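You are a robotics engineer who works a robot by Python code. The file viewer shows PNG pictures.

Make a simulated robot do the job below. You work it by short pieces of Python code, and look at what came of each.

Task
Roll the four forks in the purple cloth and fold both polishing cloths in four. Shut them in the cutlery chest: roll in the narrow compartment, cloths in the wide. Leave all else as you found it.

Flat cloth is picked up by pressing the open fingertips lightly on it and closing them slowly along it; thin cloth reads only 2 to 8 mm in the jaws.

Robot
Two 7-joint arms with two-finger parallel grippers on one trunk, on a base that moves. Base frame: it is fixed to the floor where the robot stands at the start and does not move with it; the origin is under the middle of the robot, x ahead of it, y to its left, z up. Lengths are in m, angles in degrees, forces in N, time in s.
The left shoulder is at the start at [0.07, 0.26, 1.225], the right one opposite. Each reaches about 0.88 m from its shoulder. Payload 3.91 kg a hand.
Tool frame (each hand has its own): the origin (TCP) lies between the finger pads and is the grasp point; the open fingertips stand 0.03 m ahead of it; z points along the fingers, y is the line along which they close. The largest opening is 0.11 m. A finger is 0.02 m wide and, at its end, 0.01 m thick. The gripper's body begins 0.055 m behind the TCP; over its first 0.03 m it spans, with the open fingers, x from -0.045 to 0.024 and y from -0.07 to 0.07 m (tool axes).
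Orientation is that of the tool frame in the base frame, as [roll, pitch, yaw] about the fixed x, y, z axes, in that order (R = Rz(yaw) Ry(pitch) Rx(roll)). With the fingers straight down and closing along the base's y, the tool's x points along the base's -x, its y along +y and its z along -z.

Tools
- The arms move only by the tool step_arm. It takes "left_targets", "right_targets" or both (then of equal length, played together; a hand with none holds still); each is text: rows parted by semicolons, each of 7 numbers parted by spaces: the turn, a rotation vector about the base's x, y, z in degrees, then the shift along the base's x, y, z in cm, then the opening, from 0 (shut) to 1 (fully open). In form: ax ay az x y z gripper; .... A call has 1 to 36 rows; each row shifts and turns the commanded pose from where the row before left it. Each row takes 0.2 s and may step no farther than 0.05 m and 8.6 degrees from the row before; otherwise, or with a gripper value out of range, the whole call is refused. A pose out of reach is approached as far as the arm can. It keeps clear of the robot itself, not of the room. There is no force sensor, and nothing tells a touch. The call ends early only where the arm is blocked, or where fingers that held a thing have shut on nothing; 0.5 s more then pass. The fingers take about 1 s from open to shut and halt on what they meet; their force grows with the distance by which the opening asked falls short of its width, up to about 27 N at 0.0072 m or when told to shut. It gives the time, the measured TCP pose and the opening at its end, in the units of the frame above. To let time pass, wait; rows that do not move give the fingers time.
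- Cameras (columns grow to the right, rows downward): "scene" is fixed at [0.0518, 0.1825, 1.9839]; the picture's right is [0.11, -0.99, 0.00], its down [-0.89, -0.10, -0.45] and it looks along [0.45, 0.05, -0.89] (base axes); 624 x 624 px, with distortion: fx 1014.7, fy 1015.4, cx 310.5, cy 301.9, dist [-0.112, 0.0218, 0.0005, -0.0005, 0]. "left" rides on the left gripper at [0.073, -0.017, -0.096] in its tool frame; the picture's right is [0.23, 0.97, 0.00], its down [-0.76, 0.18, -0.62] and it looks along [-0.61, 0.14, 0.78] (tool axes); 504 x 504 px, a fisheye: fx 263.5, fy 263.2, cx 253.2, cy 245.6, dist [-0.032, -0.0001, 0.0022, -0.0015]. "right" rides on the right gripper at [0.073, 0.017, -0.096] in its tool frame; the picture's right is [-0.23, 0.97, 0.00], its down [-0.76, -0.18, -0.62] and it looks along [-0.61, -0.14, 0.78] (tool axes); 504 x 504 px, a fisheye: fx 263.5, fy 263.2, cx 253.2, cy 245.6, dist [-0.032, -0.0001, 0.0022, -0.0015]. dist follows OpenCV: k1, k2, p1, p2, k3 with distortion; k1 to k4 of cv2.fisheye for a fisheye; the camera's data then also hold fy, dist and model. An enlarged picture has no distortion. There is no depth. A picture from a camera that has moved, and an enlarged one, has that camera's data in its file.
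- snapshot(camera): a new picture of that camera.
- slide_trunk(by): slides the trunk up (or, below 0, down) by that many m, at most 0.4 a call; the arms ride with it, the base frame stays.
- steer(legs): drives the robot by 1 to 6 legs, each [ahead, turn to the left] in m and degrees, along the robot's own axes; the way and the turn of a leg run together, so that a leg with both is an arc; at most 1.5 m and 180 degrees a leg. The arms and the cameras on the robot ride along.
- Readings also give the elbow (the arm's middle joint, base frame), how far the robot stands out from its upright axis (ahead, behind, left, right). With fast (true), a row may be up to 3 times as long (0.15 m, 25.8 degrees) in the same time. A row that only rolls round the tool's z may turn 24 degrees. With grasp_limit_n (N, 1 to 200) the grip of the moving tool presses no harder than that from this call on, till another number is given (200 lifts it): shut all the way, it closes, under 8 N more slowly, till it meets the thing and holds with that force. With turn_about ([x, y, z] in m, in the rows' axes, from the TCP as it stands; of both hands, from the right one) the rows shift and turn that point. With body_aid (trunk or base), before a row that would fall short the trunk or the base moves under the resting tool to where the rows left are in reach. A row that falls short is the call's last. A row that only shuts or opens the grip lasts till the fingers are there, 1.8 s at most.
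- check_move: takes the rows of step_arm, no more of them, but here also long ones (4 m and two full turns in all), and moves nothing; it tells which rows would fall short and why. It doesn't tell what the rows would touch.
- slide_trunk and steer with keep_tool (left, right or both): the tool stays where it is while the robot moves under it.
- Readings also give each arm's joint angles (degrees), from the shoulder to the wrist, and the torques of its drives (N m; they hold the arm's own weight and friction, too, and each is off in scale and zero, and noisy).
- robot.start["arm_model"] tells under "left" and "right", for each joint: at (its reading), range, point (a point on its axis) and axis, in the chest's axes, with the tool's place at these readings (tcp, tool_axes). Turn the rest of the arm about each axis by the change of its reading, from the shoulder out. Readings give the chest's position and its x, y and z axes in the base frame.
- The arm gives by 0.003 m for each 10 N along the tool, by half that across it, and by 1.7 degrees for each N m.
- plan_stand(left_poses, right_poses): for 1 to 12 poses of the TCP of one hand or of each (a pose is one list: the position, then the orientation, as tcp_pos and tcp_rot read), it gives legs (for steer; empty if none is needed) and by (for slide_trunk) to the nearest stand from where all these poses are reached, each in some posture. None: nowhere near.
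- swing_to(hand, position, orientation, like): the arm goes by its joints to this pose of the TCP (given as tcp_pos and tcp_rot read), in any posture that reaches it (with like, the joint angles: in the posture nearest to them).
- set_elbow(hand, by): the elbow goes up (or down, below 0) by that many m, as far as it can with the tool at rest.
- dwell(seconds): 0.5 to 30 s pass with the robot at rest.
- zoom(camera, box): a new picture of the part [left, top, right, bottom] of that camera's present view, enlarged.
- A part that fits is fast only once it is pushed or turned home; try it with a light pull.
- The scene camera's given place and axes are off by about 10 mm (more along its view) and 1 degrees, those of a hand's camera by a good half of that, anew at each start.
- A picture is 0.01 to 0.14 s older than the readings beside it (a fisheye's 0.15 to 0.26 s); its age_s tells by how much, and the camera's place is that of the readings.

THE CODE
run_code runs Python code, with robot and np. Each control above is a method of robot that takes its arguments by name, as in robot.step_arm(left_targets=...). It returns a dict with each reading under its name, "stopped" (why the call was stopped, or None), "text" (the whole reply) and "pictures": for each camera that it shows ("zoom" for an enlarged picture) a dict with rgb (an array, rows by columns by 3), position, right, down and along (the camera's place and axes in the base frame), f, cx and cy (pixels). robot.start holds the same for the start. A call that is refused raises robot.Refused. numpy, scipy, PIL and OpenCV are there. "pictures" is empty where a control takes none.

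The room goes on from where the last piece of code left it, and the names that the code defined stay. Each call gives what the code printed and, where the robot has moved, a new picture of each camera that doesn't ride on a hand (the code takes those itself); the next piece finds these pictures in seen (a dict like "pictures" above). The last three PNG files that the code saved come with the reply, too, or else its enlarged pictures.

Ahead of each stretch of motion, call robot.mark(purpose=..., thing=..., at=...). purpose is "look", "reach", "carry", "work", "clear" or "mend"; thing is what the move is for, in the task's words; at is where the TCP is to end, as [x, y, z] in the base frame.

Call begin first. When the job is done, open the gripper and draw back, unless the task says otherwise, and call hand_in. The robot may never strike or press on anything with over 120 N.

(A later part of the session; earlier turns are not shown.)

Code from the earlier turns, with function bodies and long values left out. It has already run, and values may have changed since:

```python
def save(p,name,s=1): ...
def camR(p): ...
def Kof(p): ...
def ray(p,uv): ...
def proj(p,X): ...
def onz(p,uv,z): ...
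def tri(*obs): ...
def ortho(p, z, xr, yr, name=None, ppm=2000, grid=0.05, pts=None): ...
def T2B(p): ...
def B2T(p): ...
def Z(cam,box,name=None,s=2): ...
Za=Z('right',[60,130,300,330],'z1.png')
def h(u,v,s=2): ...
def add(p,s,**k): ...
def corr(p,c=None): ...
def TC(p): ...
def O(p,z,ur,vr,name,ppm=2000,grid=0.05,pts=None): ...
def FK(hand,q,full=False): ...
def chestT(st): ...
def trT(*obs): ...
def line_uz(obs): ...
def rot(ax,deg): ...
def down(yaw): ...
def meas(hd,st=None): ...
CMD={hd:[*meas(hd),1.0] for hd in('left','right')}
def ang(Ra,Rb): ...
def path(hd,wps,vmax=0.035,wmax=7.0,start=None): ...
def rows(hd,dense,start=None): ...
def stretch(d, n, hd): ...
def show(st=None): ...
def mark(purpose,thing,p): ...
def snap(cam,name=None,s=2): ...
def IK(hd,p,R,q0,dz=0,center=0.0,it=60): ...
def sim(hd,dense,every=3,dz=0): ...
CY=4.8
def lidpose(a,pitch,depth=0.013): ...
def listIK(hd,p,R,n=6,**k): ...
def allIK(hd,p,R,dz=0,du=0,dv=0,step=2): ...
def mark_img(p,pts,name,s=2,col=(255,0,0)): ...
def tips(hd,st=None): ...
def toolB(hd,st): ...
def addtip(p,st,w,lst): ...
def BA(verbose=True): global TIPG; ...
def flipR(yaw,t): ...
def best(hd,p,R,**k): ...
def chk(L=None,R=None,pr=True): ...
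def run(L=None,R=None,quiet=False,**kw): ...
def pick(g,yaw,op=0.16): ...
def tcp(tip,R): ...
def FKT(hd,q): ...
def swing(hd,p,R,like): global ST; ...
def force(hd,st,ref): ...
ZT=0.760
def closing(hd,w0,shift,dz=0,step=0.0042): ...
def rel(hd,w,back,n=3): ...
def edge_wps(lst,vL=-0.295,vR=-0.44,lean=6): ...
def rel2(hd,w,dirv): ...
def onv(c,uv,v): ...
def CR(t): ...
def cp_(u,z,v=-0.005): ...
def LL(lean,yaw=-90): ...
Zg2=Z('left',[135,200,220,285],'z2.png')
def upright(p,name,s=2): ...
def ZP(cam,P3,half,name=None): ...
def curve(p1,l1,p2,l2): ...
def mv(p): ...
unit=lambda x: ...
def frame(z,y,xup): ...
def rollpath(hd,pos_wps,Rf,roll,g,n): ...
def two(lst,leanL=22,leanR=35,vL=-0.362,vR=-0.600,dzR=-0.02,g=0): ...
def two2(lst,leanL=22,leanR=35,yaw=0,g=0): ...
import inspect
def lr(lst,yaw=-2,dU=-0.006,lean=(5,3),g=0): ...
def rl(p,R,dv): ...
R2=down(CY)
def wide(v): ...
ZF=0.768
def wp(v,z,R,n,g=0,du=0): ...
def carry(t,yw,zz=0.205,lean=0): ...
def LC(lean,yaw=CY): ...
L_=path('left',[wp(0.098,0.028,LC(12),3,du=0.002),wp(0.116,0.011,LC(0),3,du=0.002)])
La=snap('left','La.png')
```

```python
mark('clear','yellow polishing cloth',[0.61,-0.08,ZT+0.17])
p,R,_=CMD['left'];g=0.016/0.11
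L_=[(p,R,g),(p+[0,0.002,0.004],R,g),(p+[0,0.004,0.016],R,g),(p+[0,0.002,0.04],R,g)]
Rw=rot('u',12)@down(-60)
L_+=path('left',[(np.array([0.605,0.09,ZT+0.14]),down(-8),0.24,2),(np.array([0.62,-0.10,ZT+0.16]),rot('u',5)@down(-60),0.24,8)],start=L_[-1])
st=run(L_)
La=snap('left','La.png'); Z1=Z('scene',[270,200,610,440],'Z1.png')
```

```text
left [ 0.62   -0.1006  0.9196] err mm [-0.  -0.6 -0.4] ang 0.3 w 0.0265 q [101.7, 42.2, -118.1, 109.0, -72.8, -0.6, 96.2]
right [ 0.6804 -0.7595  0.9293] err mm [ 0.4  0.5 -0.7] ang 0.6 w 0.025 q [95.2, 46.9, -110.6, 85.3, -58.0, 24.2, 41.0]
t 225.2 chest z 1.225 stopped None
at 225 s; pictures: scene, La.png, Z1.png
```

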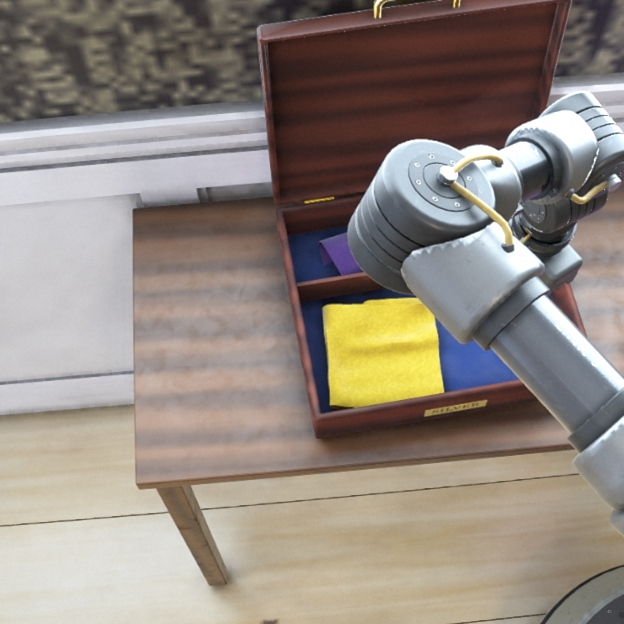

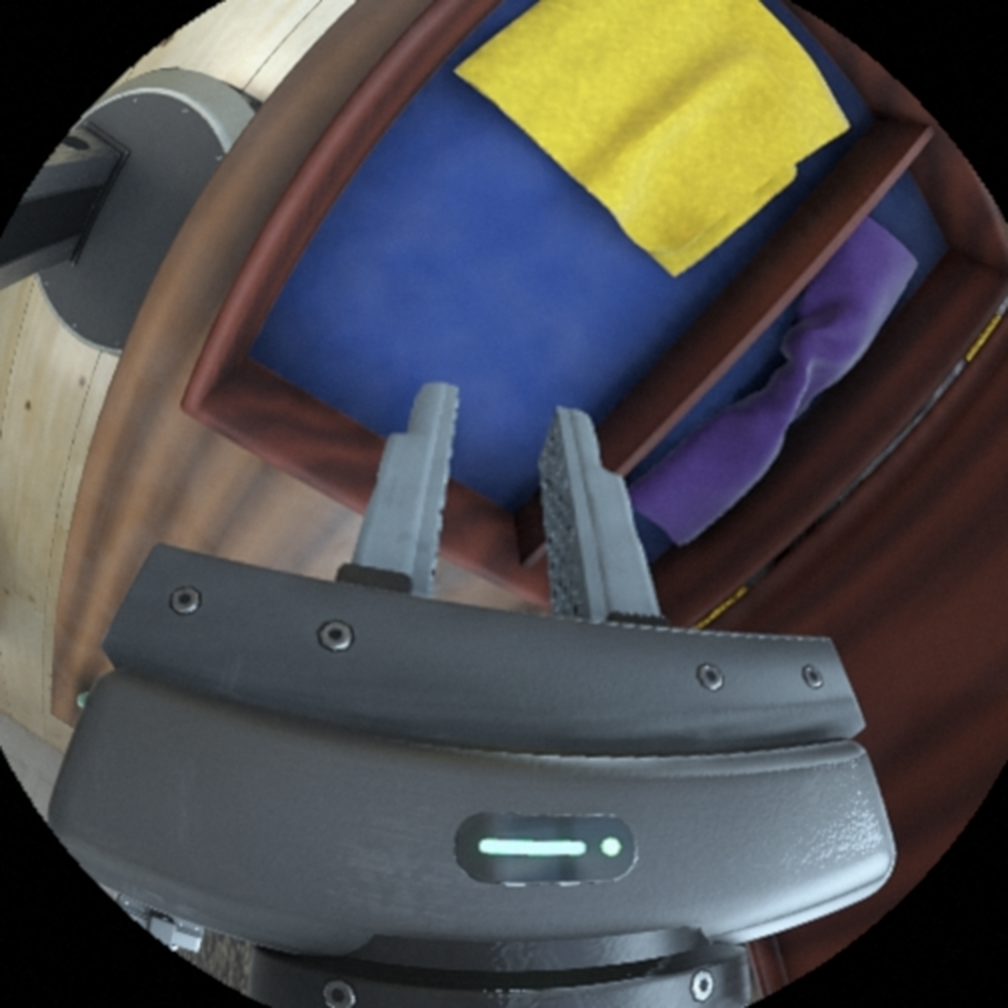

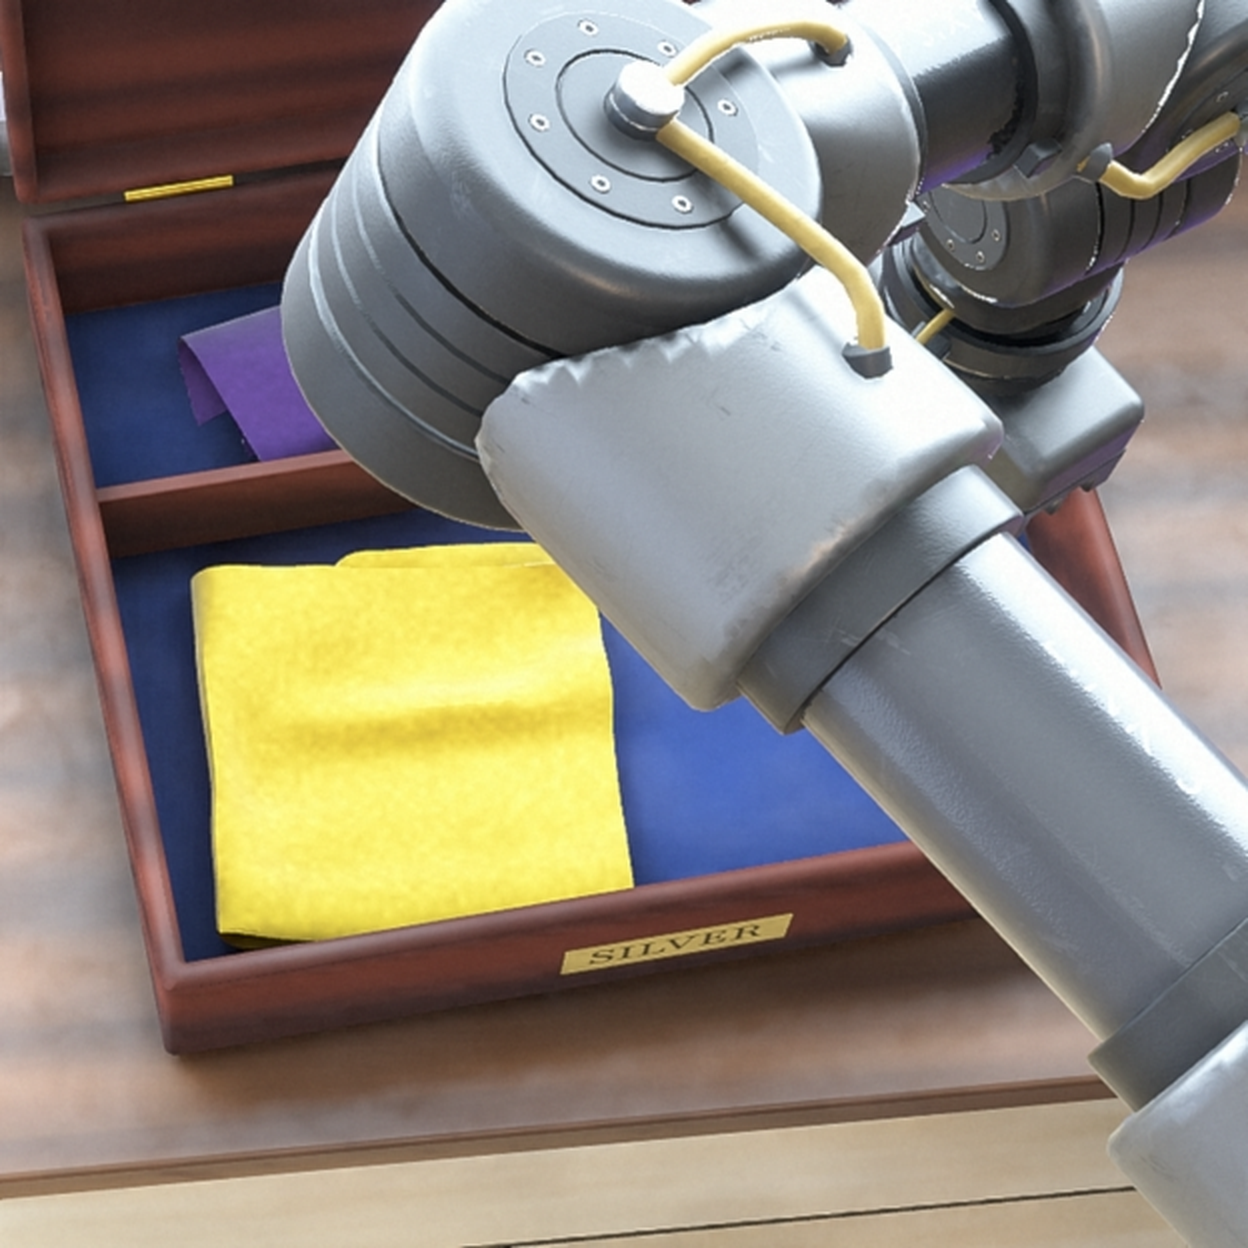

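```python
Z1=Z('left',[280,60,420,160],'Z1.png'); Z2=Z('left',[215,10,345,145],'Z2.png'); Zg=Z('right',[280,0,450,170],'Zg.png')
```

```text
at 225 s; pictures: Z1.png, Z2.png, Zg.png
```

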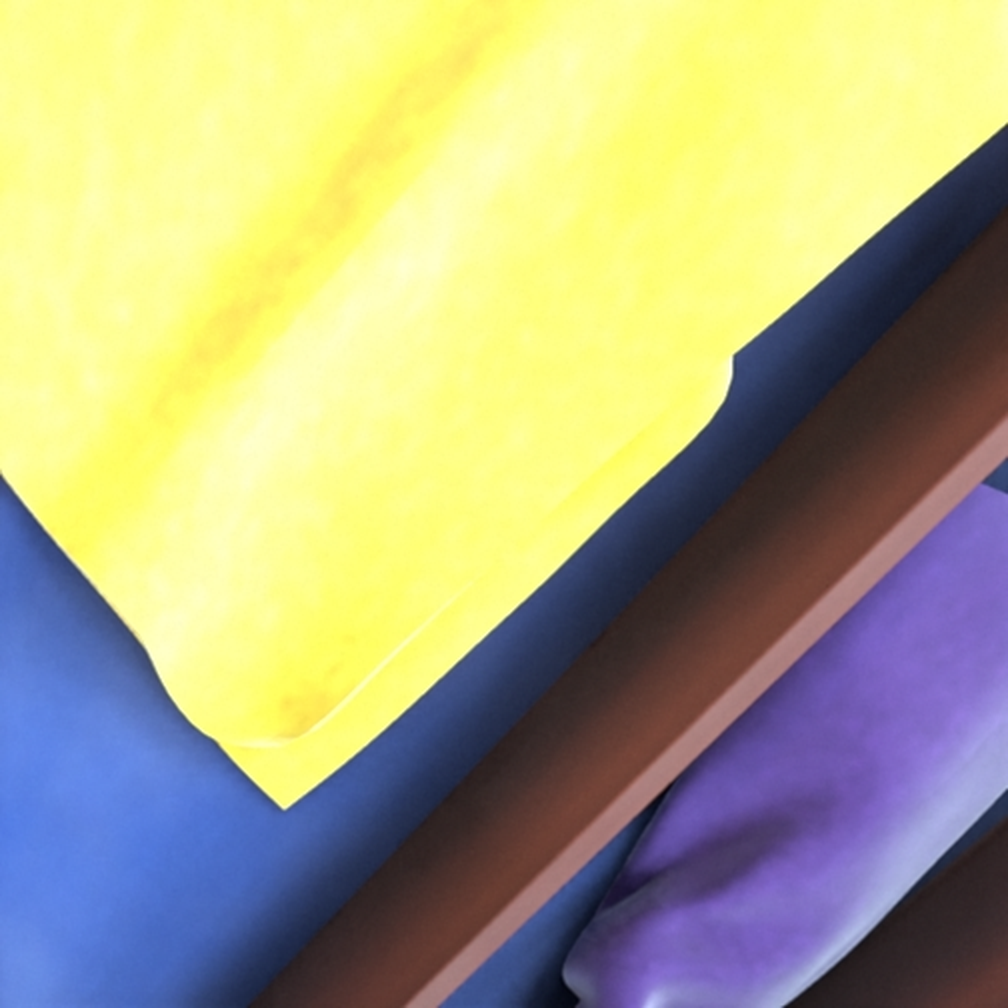

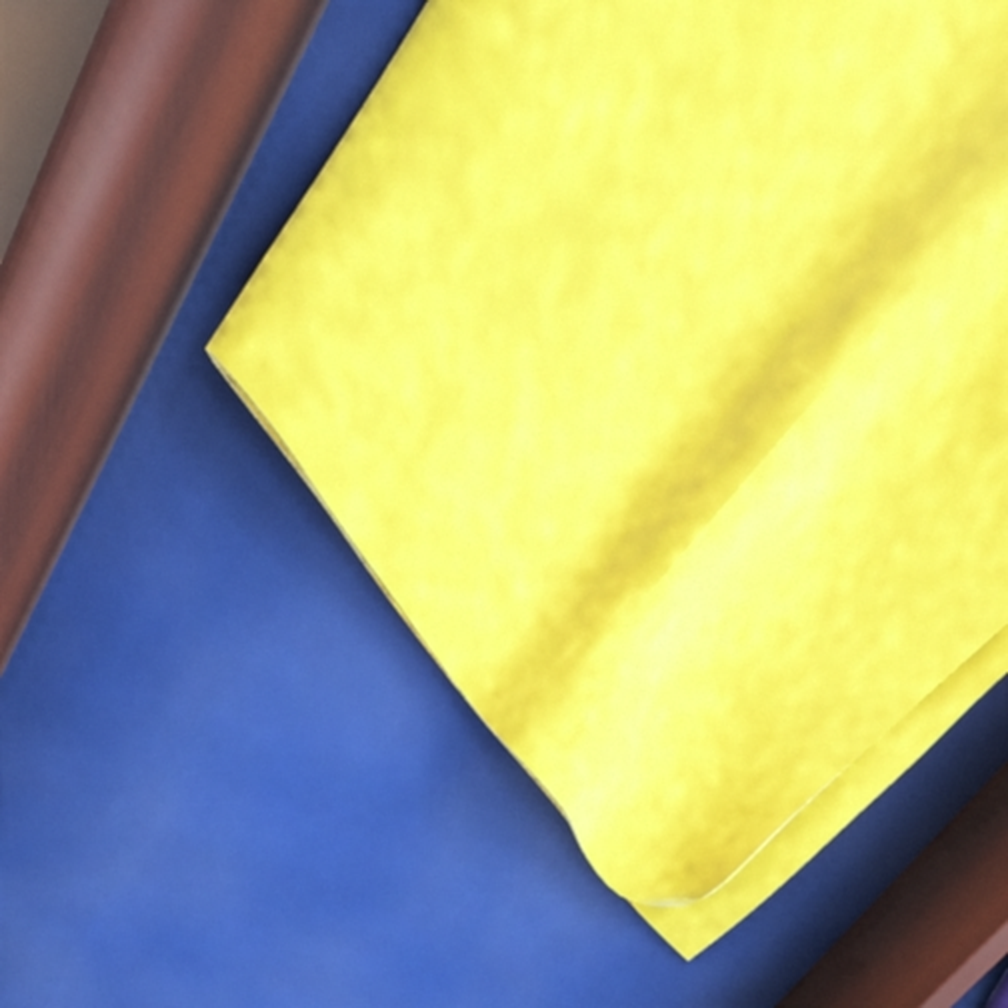

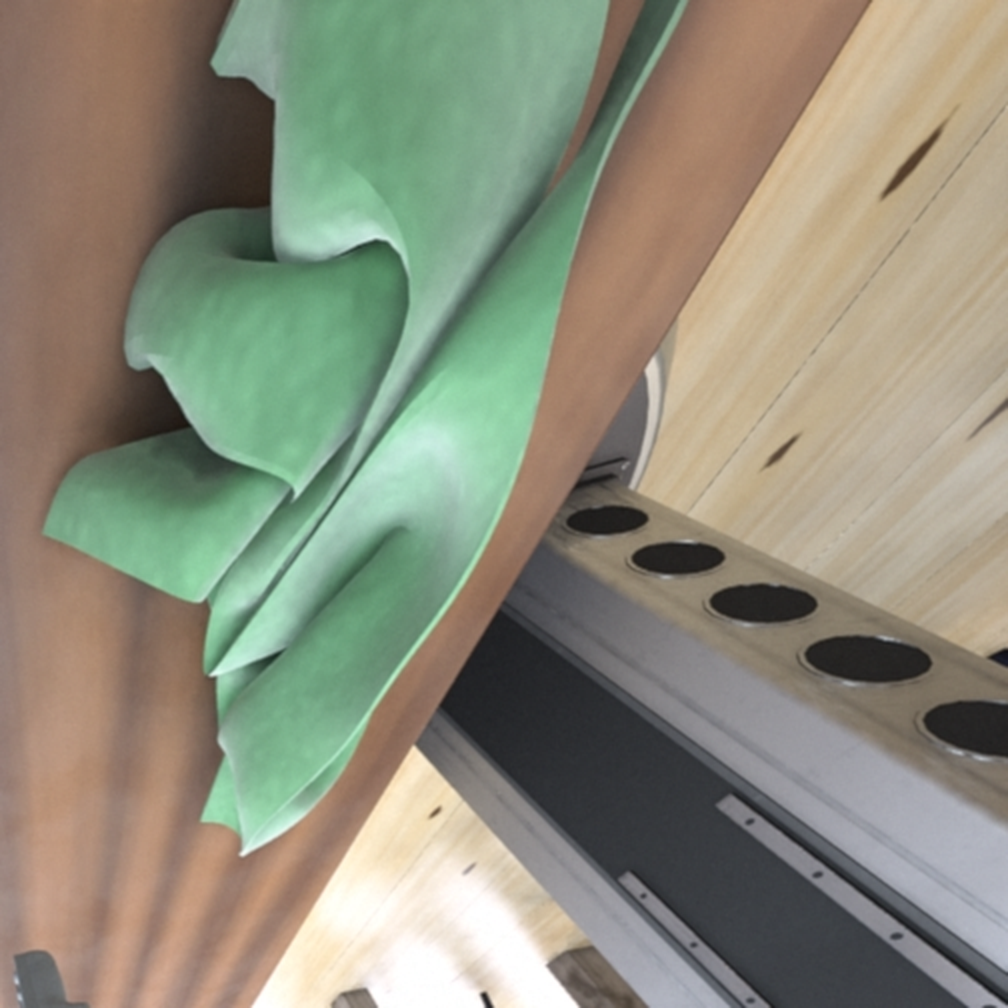

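```python
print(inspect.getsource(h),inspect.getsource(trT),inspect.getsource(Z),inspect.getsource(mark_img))
print(Zg['rgb'].shape,Zg2['rgb'].shape,Za['rgb'].shape)
from PIL import Image
Image.fromarray(Zg2['rgb']).resize((1008,1008)).save('A.png');Image.fromarray(Za['rgb']).resize((1008,1008)).save('B.png')
for p in (Zg,Zg2,Za): print(TC(p)['position'])
print(trT((Zg,h(43,534)),(Zg2,h(897,572))))
```

```text
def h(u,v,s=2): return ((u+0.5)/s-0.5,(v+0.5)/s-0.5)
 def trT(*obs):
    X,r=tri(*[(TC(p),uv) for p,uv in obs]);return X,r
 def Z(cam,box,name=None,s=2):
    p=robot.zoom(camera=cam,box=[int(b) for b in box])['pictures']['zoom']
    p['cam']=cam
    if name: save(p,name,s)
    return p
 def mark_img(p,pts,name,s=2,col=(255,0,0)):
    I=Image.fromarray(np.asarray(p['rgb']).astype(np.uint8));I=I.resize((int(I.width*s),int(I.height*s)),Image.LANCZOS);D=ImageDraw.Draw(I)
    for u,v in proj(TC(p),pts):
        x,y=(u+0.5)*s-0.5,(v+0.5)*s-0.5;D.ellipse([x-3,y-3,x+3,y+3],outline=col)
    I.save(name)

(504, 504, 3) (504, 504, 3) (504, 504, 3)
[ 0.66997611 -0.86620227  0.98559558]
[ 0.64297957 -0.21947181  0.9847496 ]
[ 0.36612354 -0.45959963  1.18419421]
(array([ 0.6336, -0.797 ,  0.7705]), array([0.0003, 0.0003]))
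at 225 s; pictures: A.png, B.png
```

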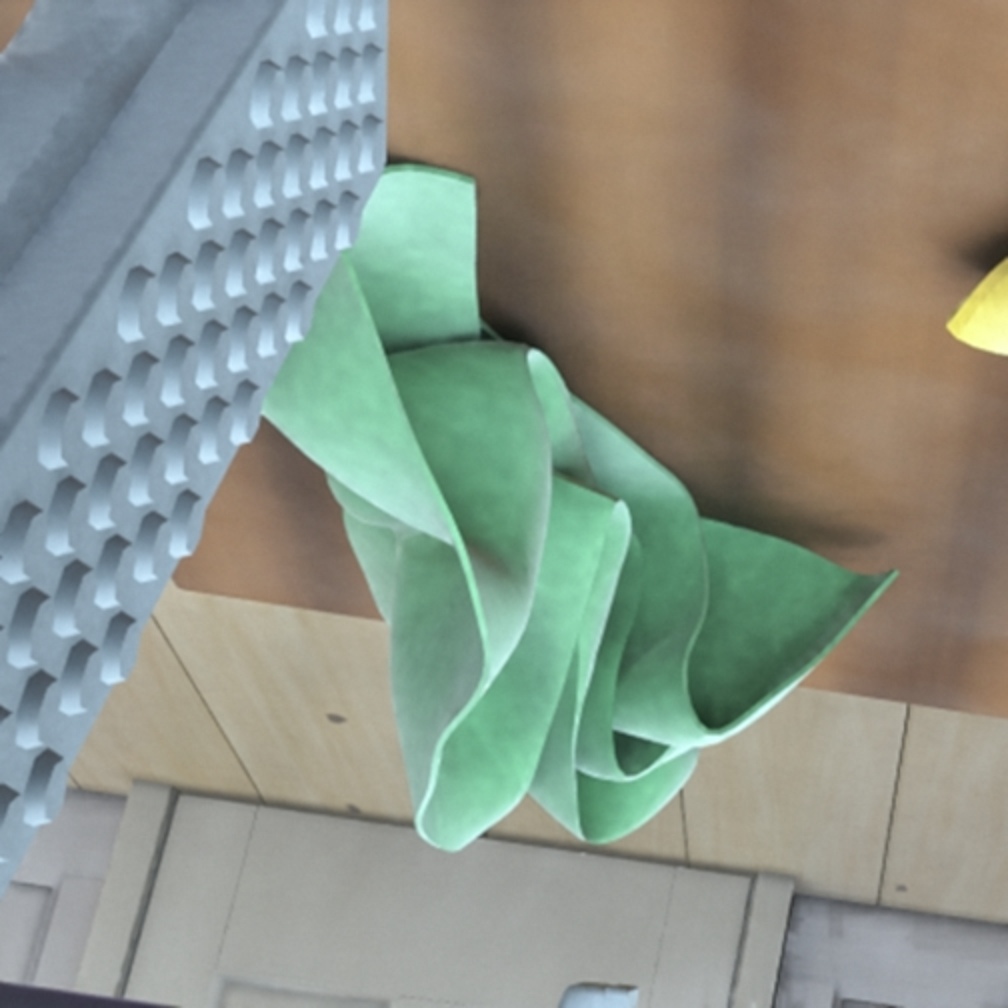

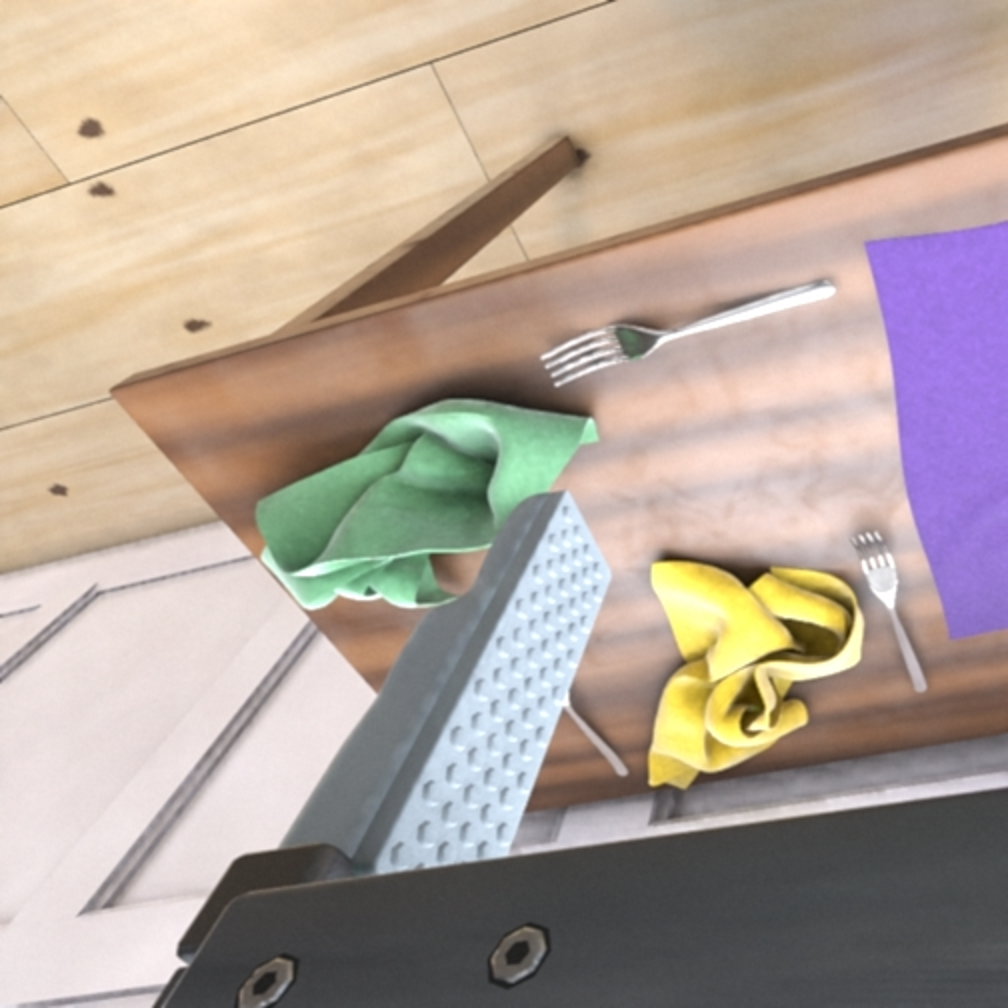

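```python
print(curve(Zg,[(43,534),(80,553),(120,573),(165,591),(200,601)],Zg2,[(897,572),(865,612),(820,660),(770,705),(735,735),(705,745)]))
print(curve(Zg,[(43,534),(55,497),(80,461),(130,443),(185,430)],Zg2,[(897,572),(865,577),(835,566),(790,540),(745,526),(700,518)]))
O(Zg,ZT+0.012,(0.48,0.70),(-0.92,-0.62),'OR.png',3000,0.02)
```

```text
[[ 0.6336 -0.797   0.7705  0.0008]
 [ 0.6256 -0.795   0.7856  0.0001]
 [ 0.617  -0.7928  0.7994  0.0001]
 [ 0.6078 -0.7908  0.8122  0.    ]
 [ 0.6003 -0.7888  0.8183  0.0009]]
[[ 0.6336 -0.797   0.7705  0.0008]
 [ 0.6297 -0.8038  0.7693  0.    ]
 [ 0.6221 -0.8089  0.7676  0.    ]
 [ 0.6064 -0.8077  0.7627  0.0001]
 [ 0.5903 -0.8062  0.7618  0.    ]]
at 225 s; pictures: OR.png
```

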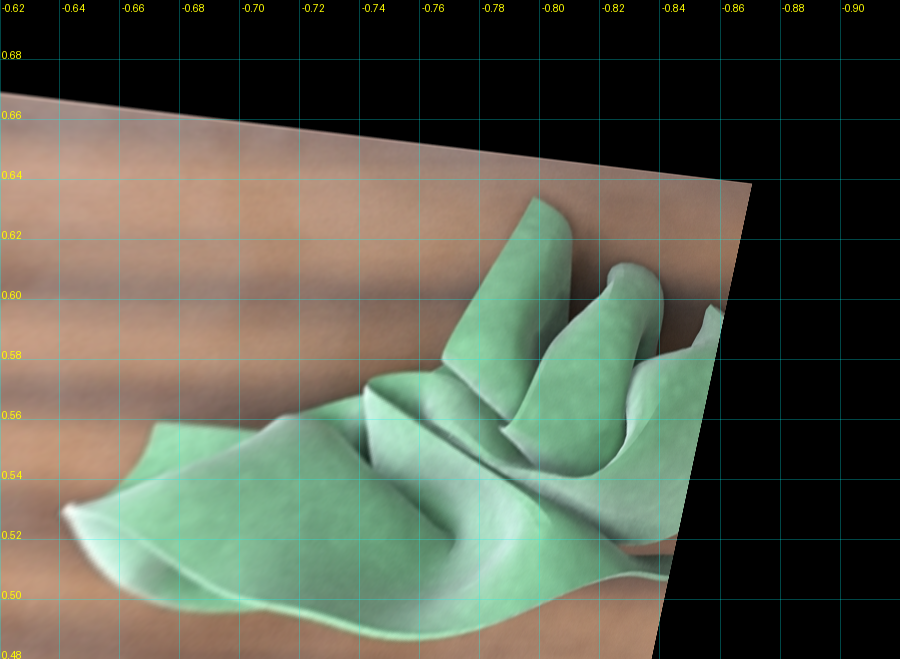

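```python
def gR(t,yaw=180-8): return rot('z',yaw-180)@rot('v',-t)@down(180)
Gt=np.array([0.613,-0.802,0.772])
for t in (-20,-30,-38,-45):
    Rg=gR(t)
    R_=path('right',[(tcp(Gt-Rg[:,2]*0.07,Rg),Rg,0.24),(tcp(Gt,Rg),Rg,0.24,4)])
    print(t,len(R_),chk(None,R_,False),Rg[:,2].round(2),Rg[:,0].round(2))
sim('right',R_)
```

```text
-20 16 True [-0.34  0.05 -0.94] [ 0.93 -0.13 -0.34]
-30 16 True [-0.5   0.07 -0.87] [ 0.86 -0.12 -0.5 ]
right hand would fall short: row 8, 9, 10, 11, 12 (row 8: joint 3 at its end (1 is at the shoulder); short by 0.007 m and 5.0 degrees; the last pose is in reach with the trunk moved by -0.1 m; with body_aid the robot looks for a place from which the rows are in reach)
-38 16 False [-0.61  0.09 -0.79] [ 0.78 -0.11 -0.62]
right hand would fall short: row 7, 8, 9, 10, 11, 12 (row 7: joint 3 at its end (1 is at the shoulder); short by 0.009 m and 6.0 degrees; the last pose is in reach with the trunk moved by 0.05 m; with body_aid the robot looks for a place from which the rows are in reach)
-45 16 False [-0.7   0.1  -0.71] [ 0.7  -0.1  -0.71]
0 [ 0.68  -0.761  0.929] [  93.   45. -108.   80.  -63.   29.   31.] 0.000 elb [ 0.47 -0.94  1.23]
3 [ 0.681 -0.773  0.916] [  95.   33. -122.   60.  -69.   49.    0.] 0.000 elb [ 0.51 -0.88  1.23]
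6 [ 0.682 -0.792  0.892] [  93.   18. -147.   44.  -55.   80.  -18.] 0.080 elb [ 0.55 -0.8   1.22]
7 [ 0.682 -0.798  0.882] [  94.   16. -147.   45.  -43.   85.  -17.] 0.150 elb [ 0.56 -0.78  1.22]
8 [ 0.683 -0.804  0.873] [  94.   14. -147.   45.  -33.   89.  -16.] 0.204 elb [ 0.56 -0.77  1.23]
9 [ 0.683 -0.808  0.862] [  95.   13. -147.   45.  -24.   92.  -15.] 0.249 elb [ 0.56 -0.77  1.23]
10 [ 0.683 -0.811  0.852] [  95.   12. -147.   44.  -14.   94.  -13.] 0.286 elb [ 0.56 -0.76  1.23]
11 [ 0.683 -0.812  0.843] [  95.   12. -147.   44.   -3.   95.  -11.] 0.319 elb [ 0.56 -0.76  1.23]
12 [ 0.675 -0.811  0.83 ] [  94.   11. -147.   46.  -11.   93.  -18.] 0.318 elb [ 0.56 -0.75  1.23]
13 [ 0.659 -0.808  0.813] [  91.    9. -147.   45.  -27.   91.  -31.] 0.296 elb [ 0.56 -0.74  1.21]
14 [ 0.642 -0.806  0.799] [  88.    9. -147.   45.  -36.   88.  -38.] 0.271 elb [ 0.56 -0.74  1.19]
15 [ 0.634 -0.805  0.793] [  87.    9. -147.   45.  -39.   86.  -40.] 0.258 elb [ 0.56 -0.74  1.18]
at 225 s; pictures: scene
```

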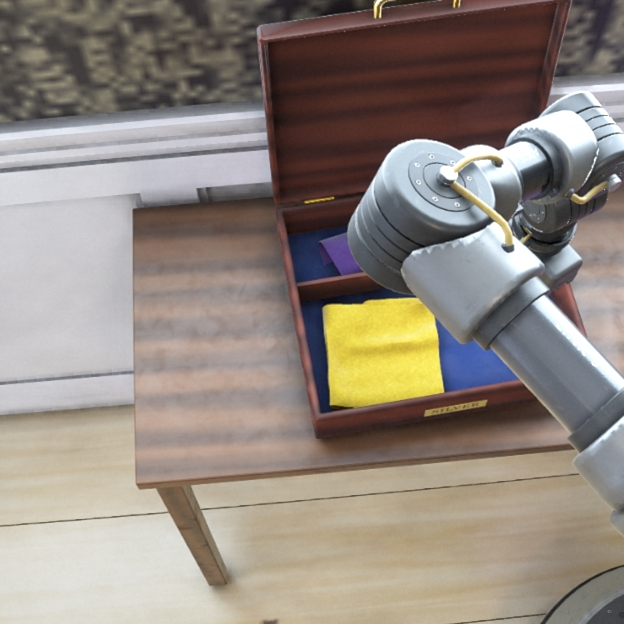

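```python
Gt=np.array([0.619,-0.802,0.772]);Rg=gR(-29,176)
mark('reach','green polishing cloth',tcp(Gt,Rg))
R_=path('right',[(tcp(Gt-Rg[:,2]*0.055,Rg),Rg,0.27)])
L_=path('left',[(np.array([0.62,-0.22,0.96]),LL(20,-80),0.24,5),(tcp([0.62,-0.34,0.93],LL(50)),LL(50),0.3,len(R_)-5)])
n=max(len(L_),len(R_));L_+=[L_[-1]]*(n-len(L_));R_+=[R_[-1]]*(n-len(R_))
st=run(L_,R_)
Ra=snap('right','Ra.png');Z1=ZP('right',Gt,70,'Z1.png');Z2=ZP('left',Gt,25,'Z2.png')
mark_img(Z1,np.array([Gt+Rg[:,1]*a+Rg[:,0]*b for a in(-0.015,0,0.015) for b in(-0.01,0.01)]),'Z1.png')
```

```text
left [ 0.6203 -0.3177  0.949 ] err mm [ 0.3 -0.7 -0.3] ang 0.5 w 0.0325 q [83.6, 45.8, -102.0, 110.0, -30.7, 11.9, 65.5]
right [ 0.66   -0.8034  0.8458] err mm [-0.1  1.5 -0.5] ang 0.4 w 0.028 q [89.0, 15.4, -146.1, 46.3, -72.9, 52.6, -62.1]
t 228.3 chest z 1.2253 stopped None
at 228 s; pictures: scene, Ra.png, Z2.png, Z1.png
```

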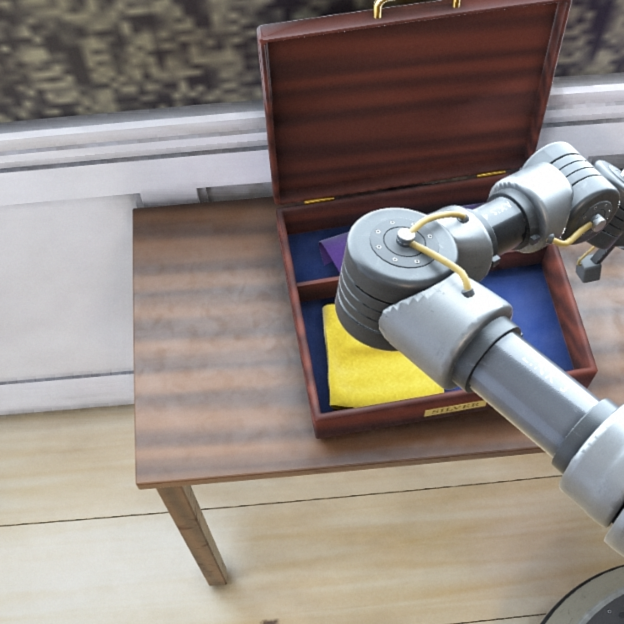

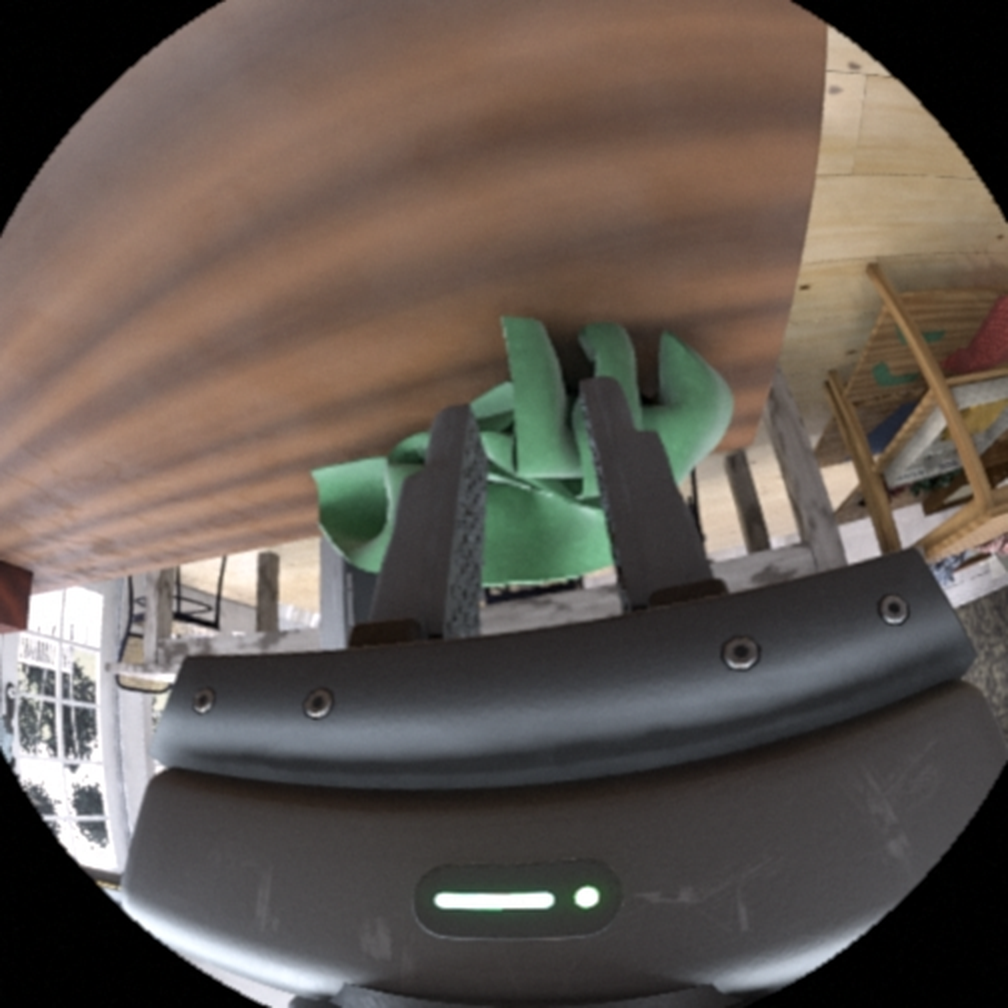

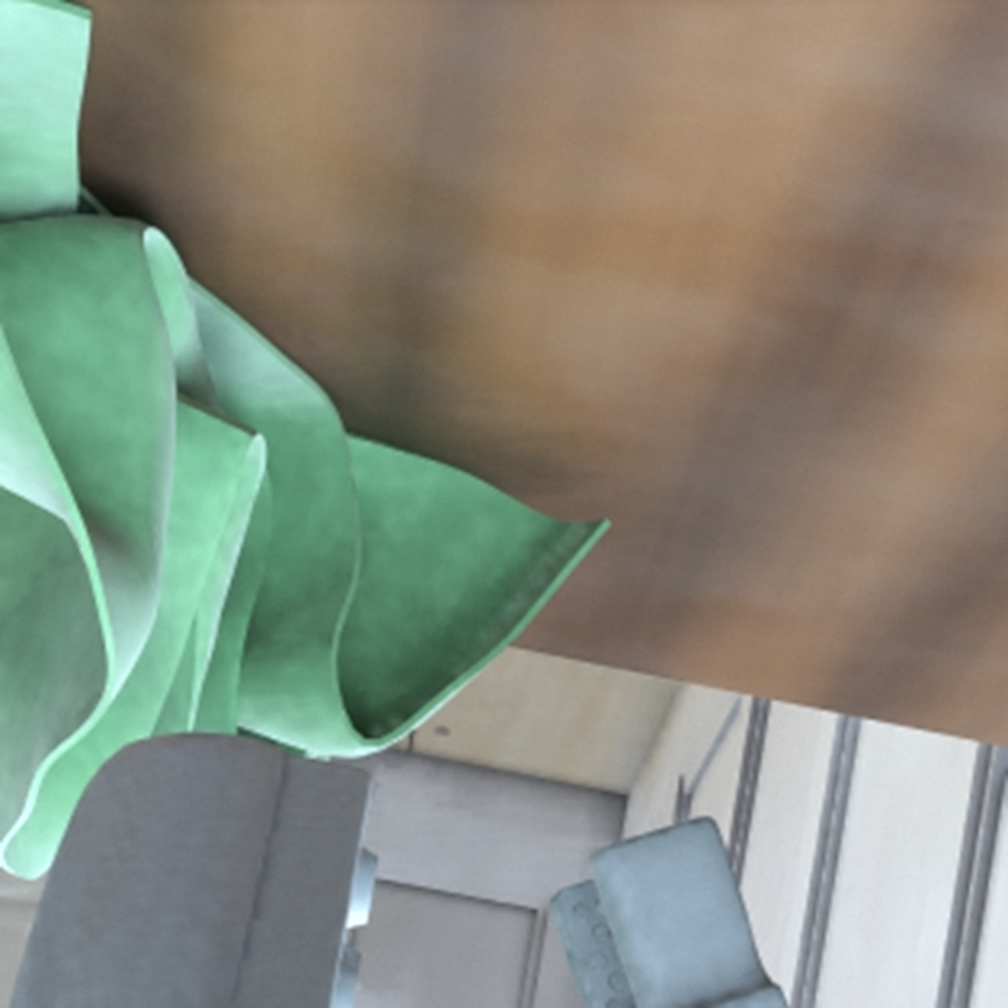

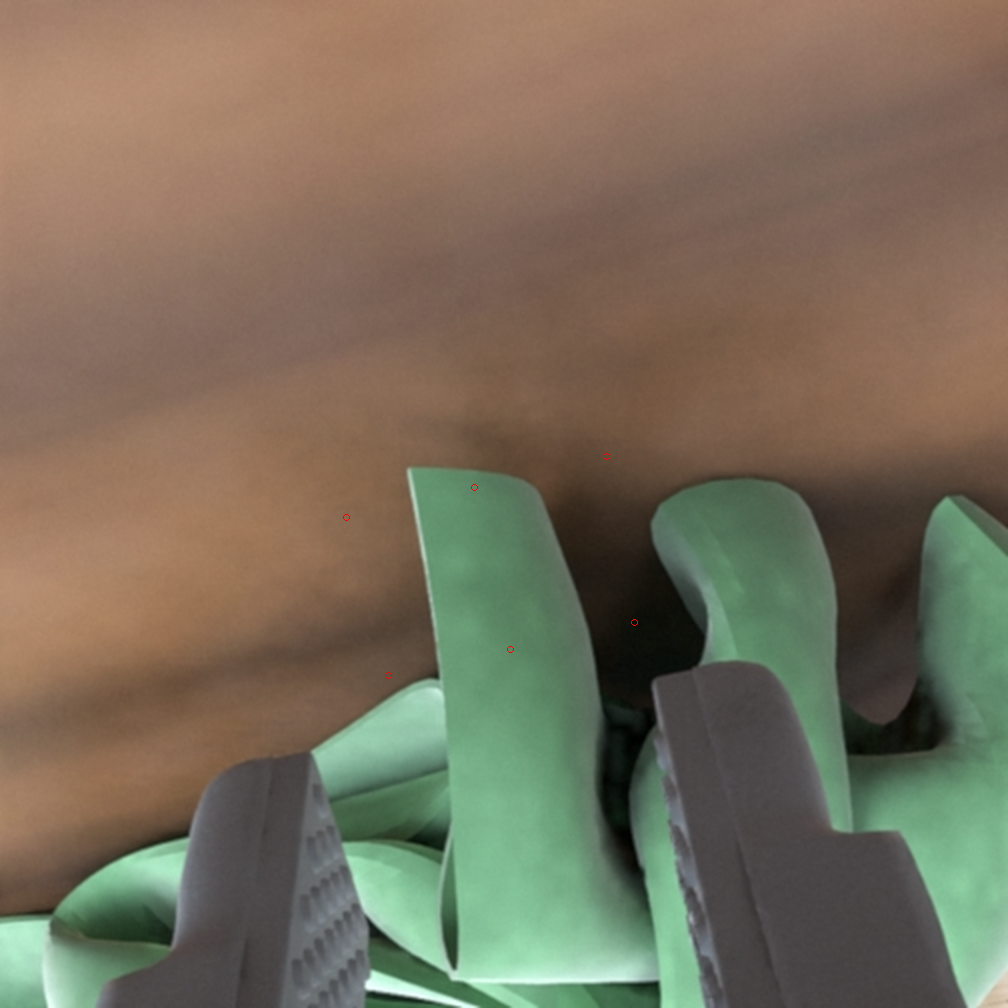

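```python
mark('reach','green polishing cloth',tcp(Gt,Rg))
R_=path('right',[(tcp(Gt+[0,0.001,0],Rg),Rg,0.25,4)])
R_+=[(R_[-1][0],Rg,0.12),(R_[-1][0],Rg,0)]
st=run(None,R_)
Z1=Z('right',[160,130,360,280],'Z1.png')
RU=rot('u',28)@down(90)
def liftG(): return path('right',[(tcp([0.612,-0.79,0.84],gR(-15,165)),gR(-15,165),0,4),(tcp([0.615,-0.71,0.99],rot('u',14)@down(128)),rot('u',14)@down(128),0,6),(tcp([0.635,-0.585,ZT+0.385],RU),RU,0,7)])
print(chk(None,liftG(),True))
```

```text
left [ 0.6201 -0.3175  0.949 ] err mm [ 0.1 -0.5 -0.3] ang 0.4 w 0.0325 q [83.6, 45.8, -102.0, 110.1, -30.7, 11.9, 65.5]
right [ 0.6336 -0.8006  0.7978] err mm [ 0.1  1.4 -0.4] ang 0.4 w 0.002 q [84.7, 19.2, -139.4, 51.3, -69.9, 43.4, -57.2]
t 230.8 chest z 1.2253 stopped None
every row is in reach
True
at 231 s; pictures: scene, Z1.png
```

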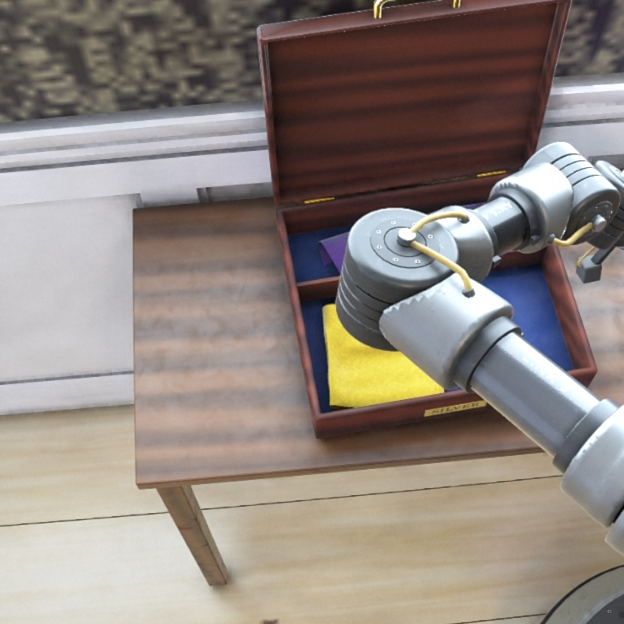

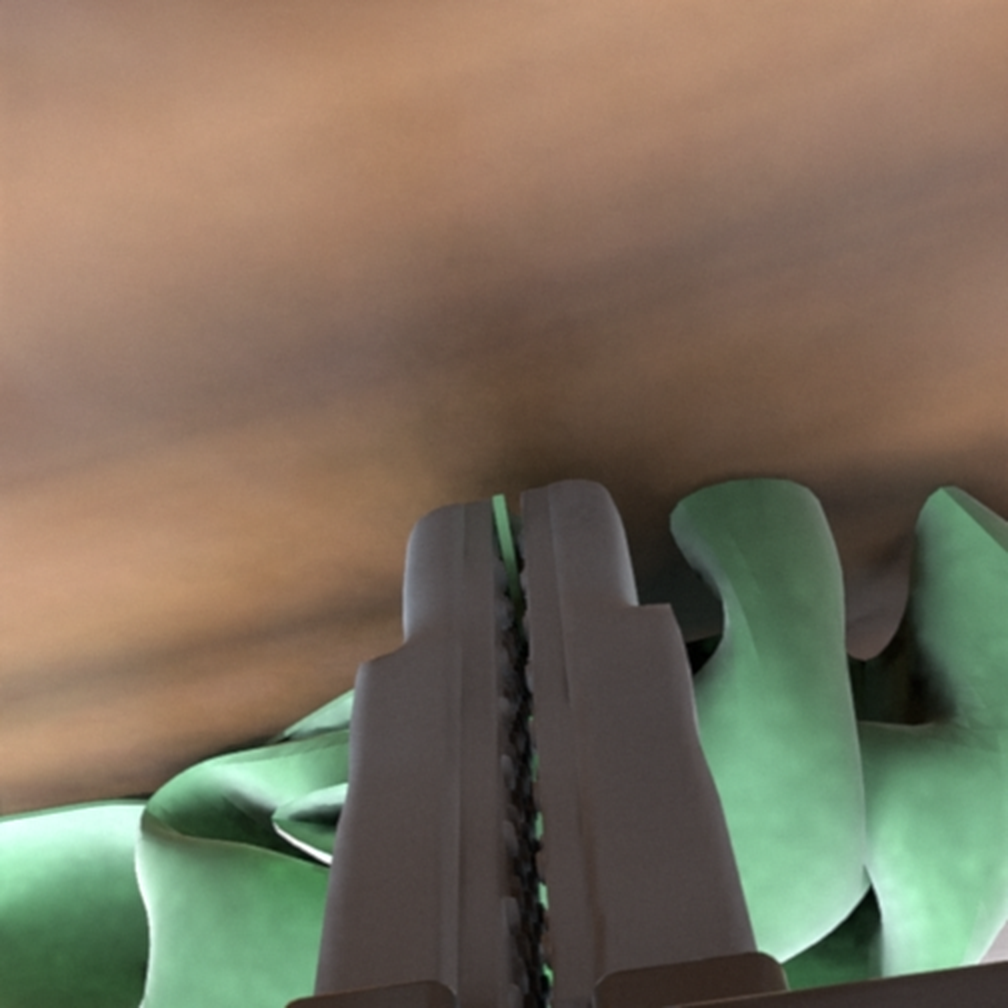

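```python
def liftG(): return path('right',[(tcp([0.612,-0.79,0.84],gR(-15,165)),gR(-15,165),0,4),(tcp([0.615,-0.71,1.0],rot('u',14)@down(128)),rot('u',14)@down(128),0,6),(tcp([0.635,-0.585,ZT+0.41],RU),RU,0,8)])
mark('work','green polishing cloth',tcp([0.635,-0.585,ZT+0.41],RU))
st=run(None,liftG())
La=snap('left','La.png'); Ra=snap('right','Ra.png')
```

```text
left [ 0.6203 -0.3178  0.949 ] err mm [ 0.3 -0.8 -0.3] ang 0.4 w 0.0325 q [83.7, 45.8, -102.0, 110.1, -30.8, 11.9, 65.6]
right [ 0.6351 -0.598   1.1966] err mm [0.1 1.1 0.1] ang 0.6 w 0.002 q [119.8, 36.7, -95.7, 100.9, -68.7, 36.8, 75.3]
t 234.8 chest z 1.2248 stopped None
at 236 s; pictures: scene, La.png, Ra.png
```

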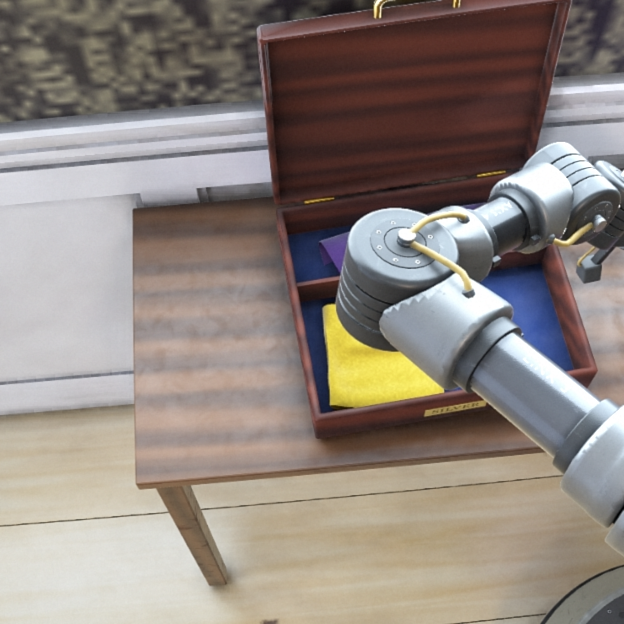

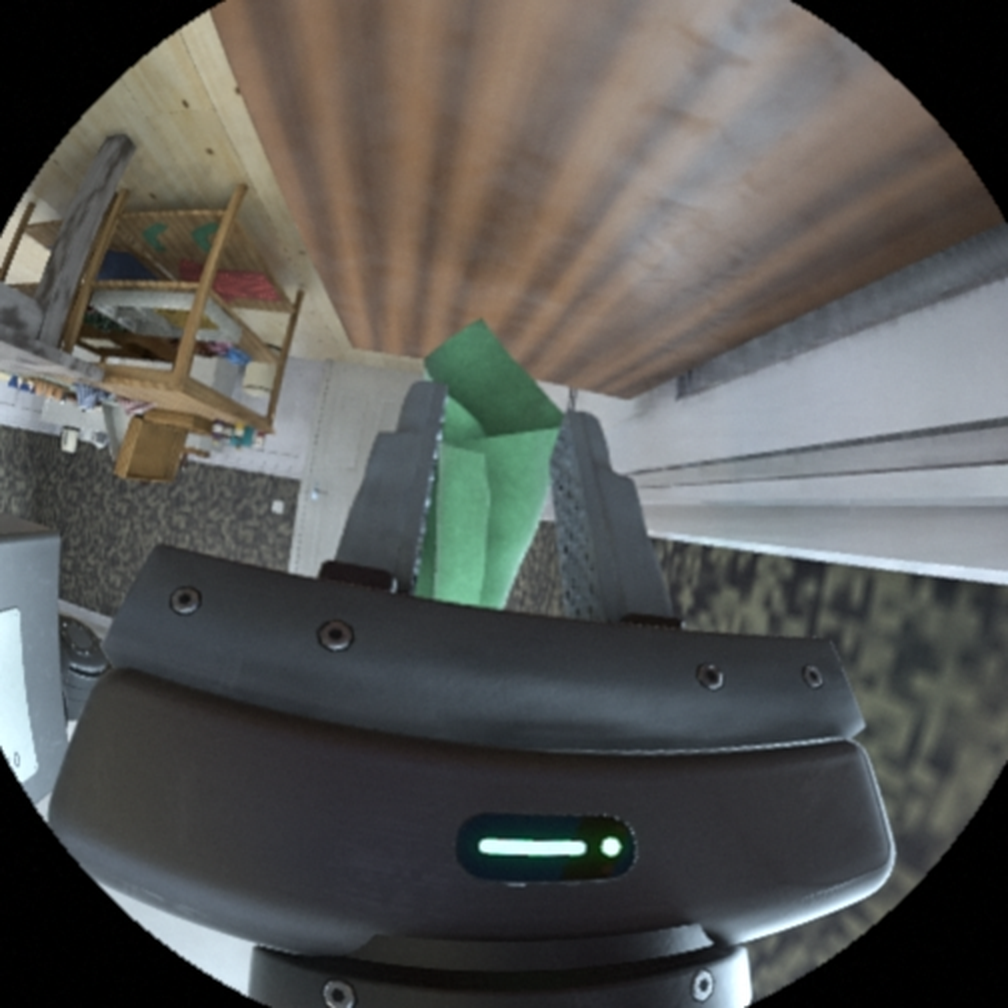

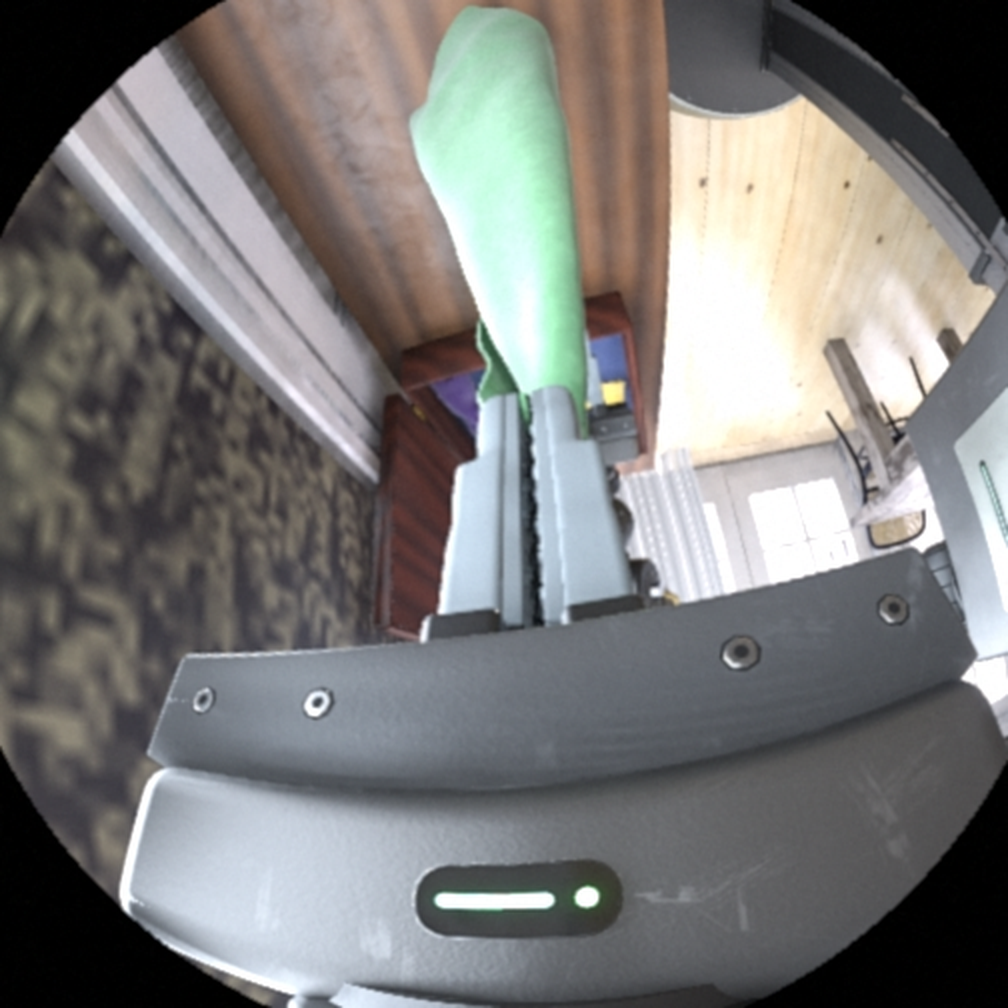

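```python
Zl1=Z('left',[170,145,330,310],'Z1.png'); Z2=Z('right',[190,110,340,250],'Z2.png')
```

```text
at 240 s; pictures: Z1.png, Z2.png
```

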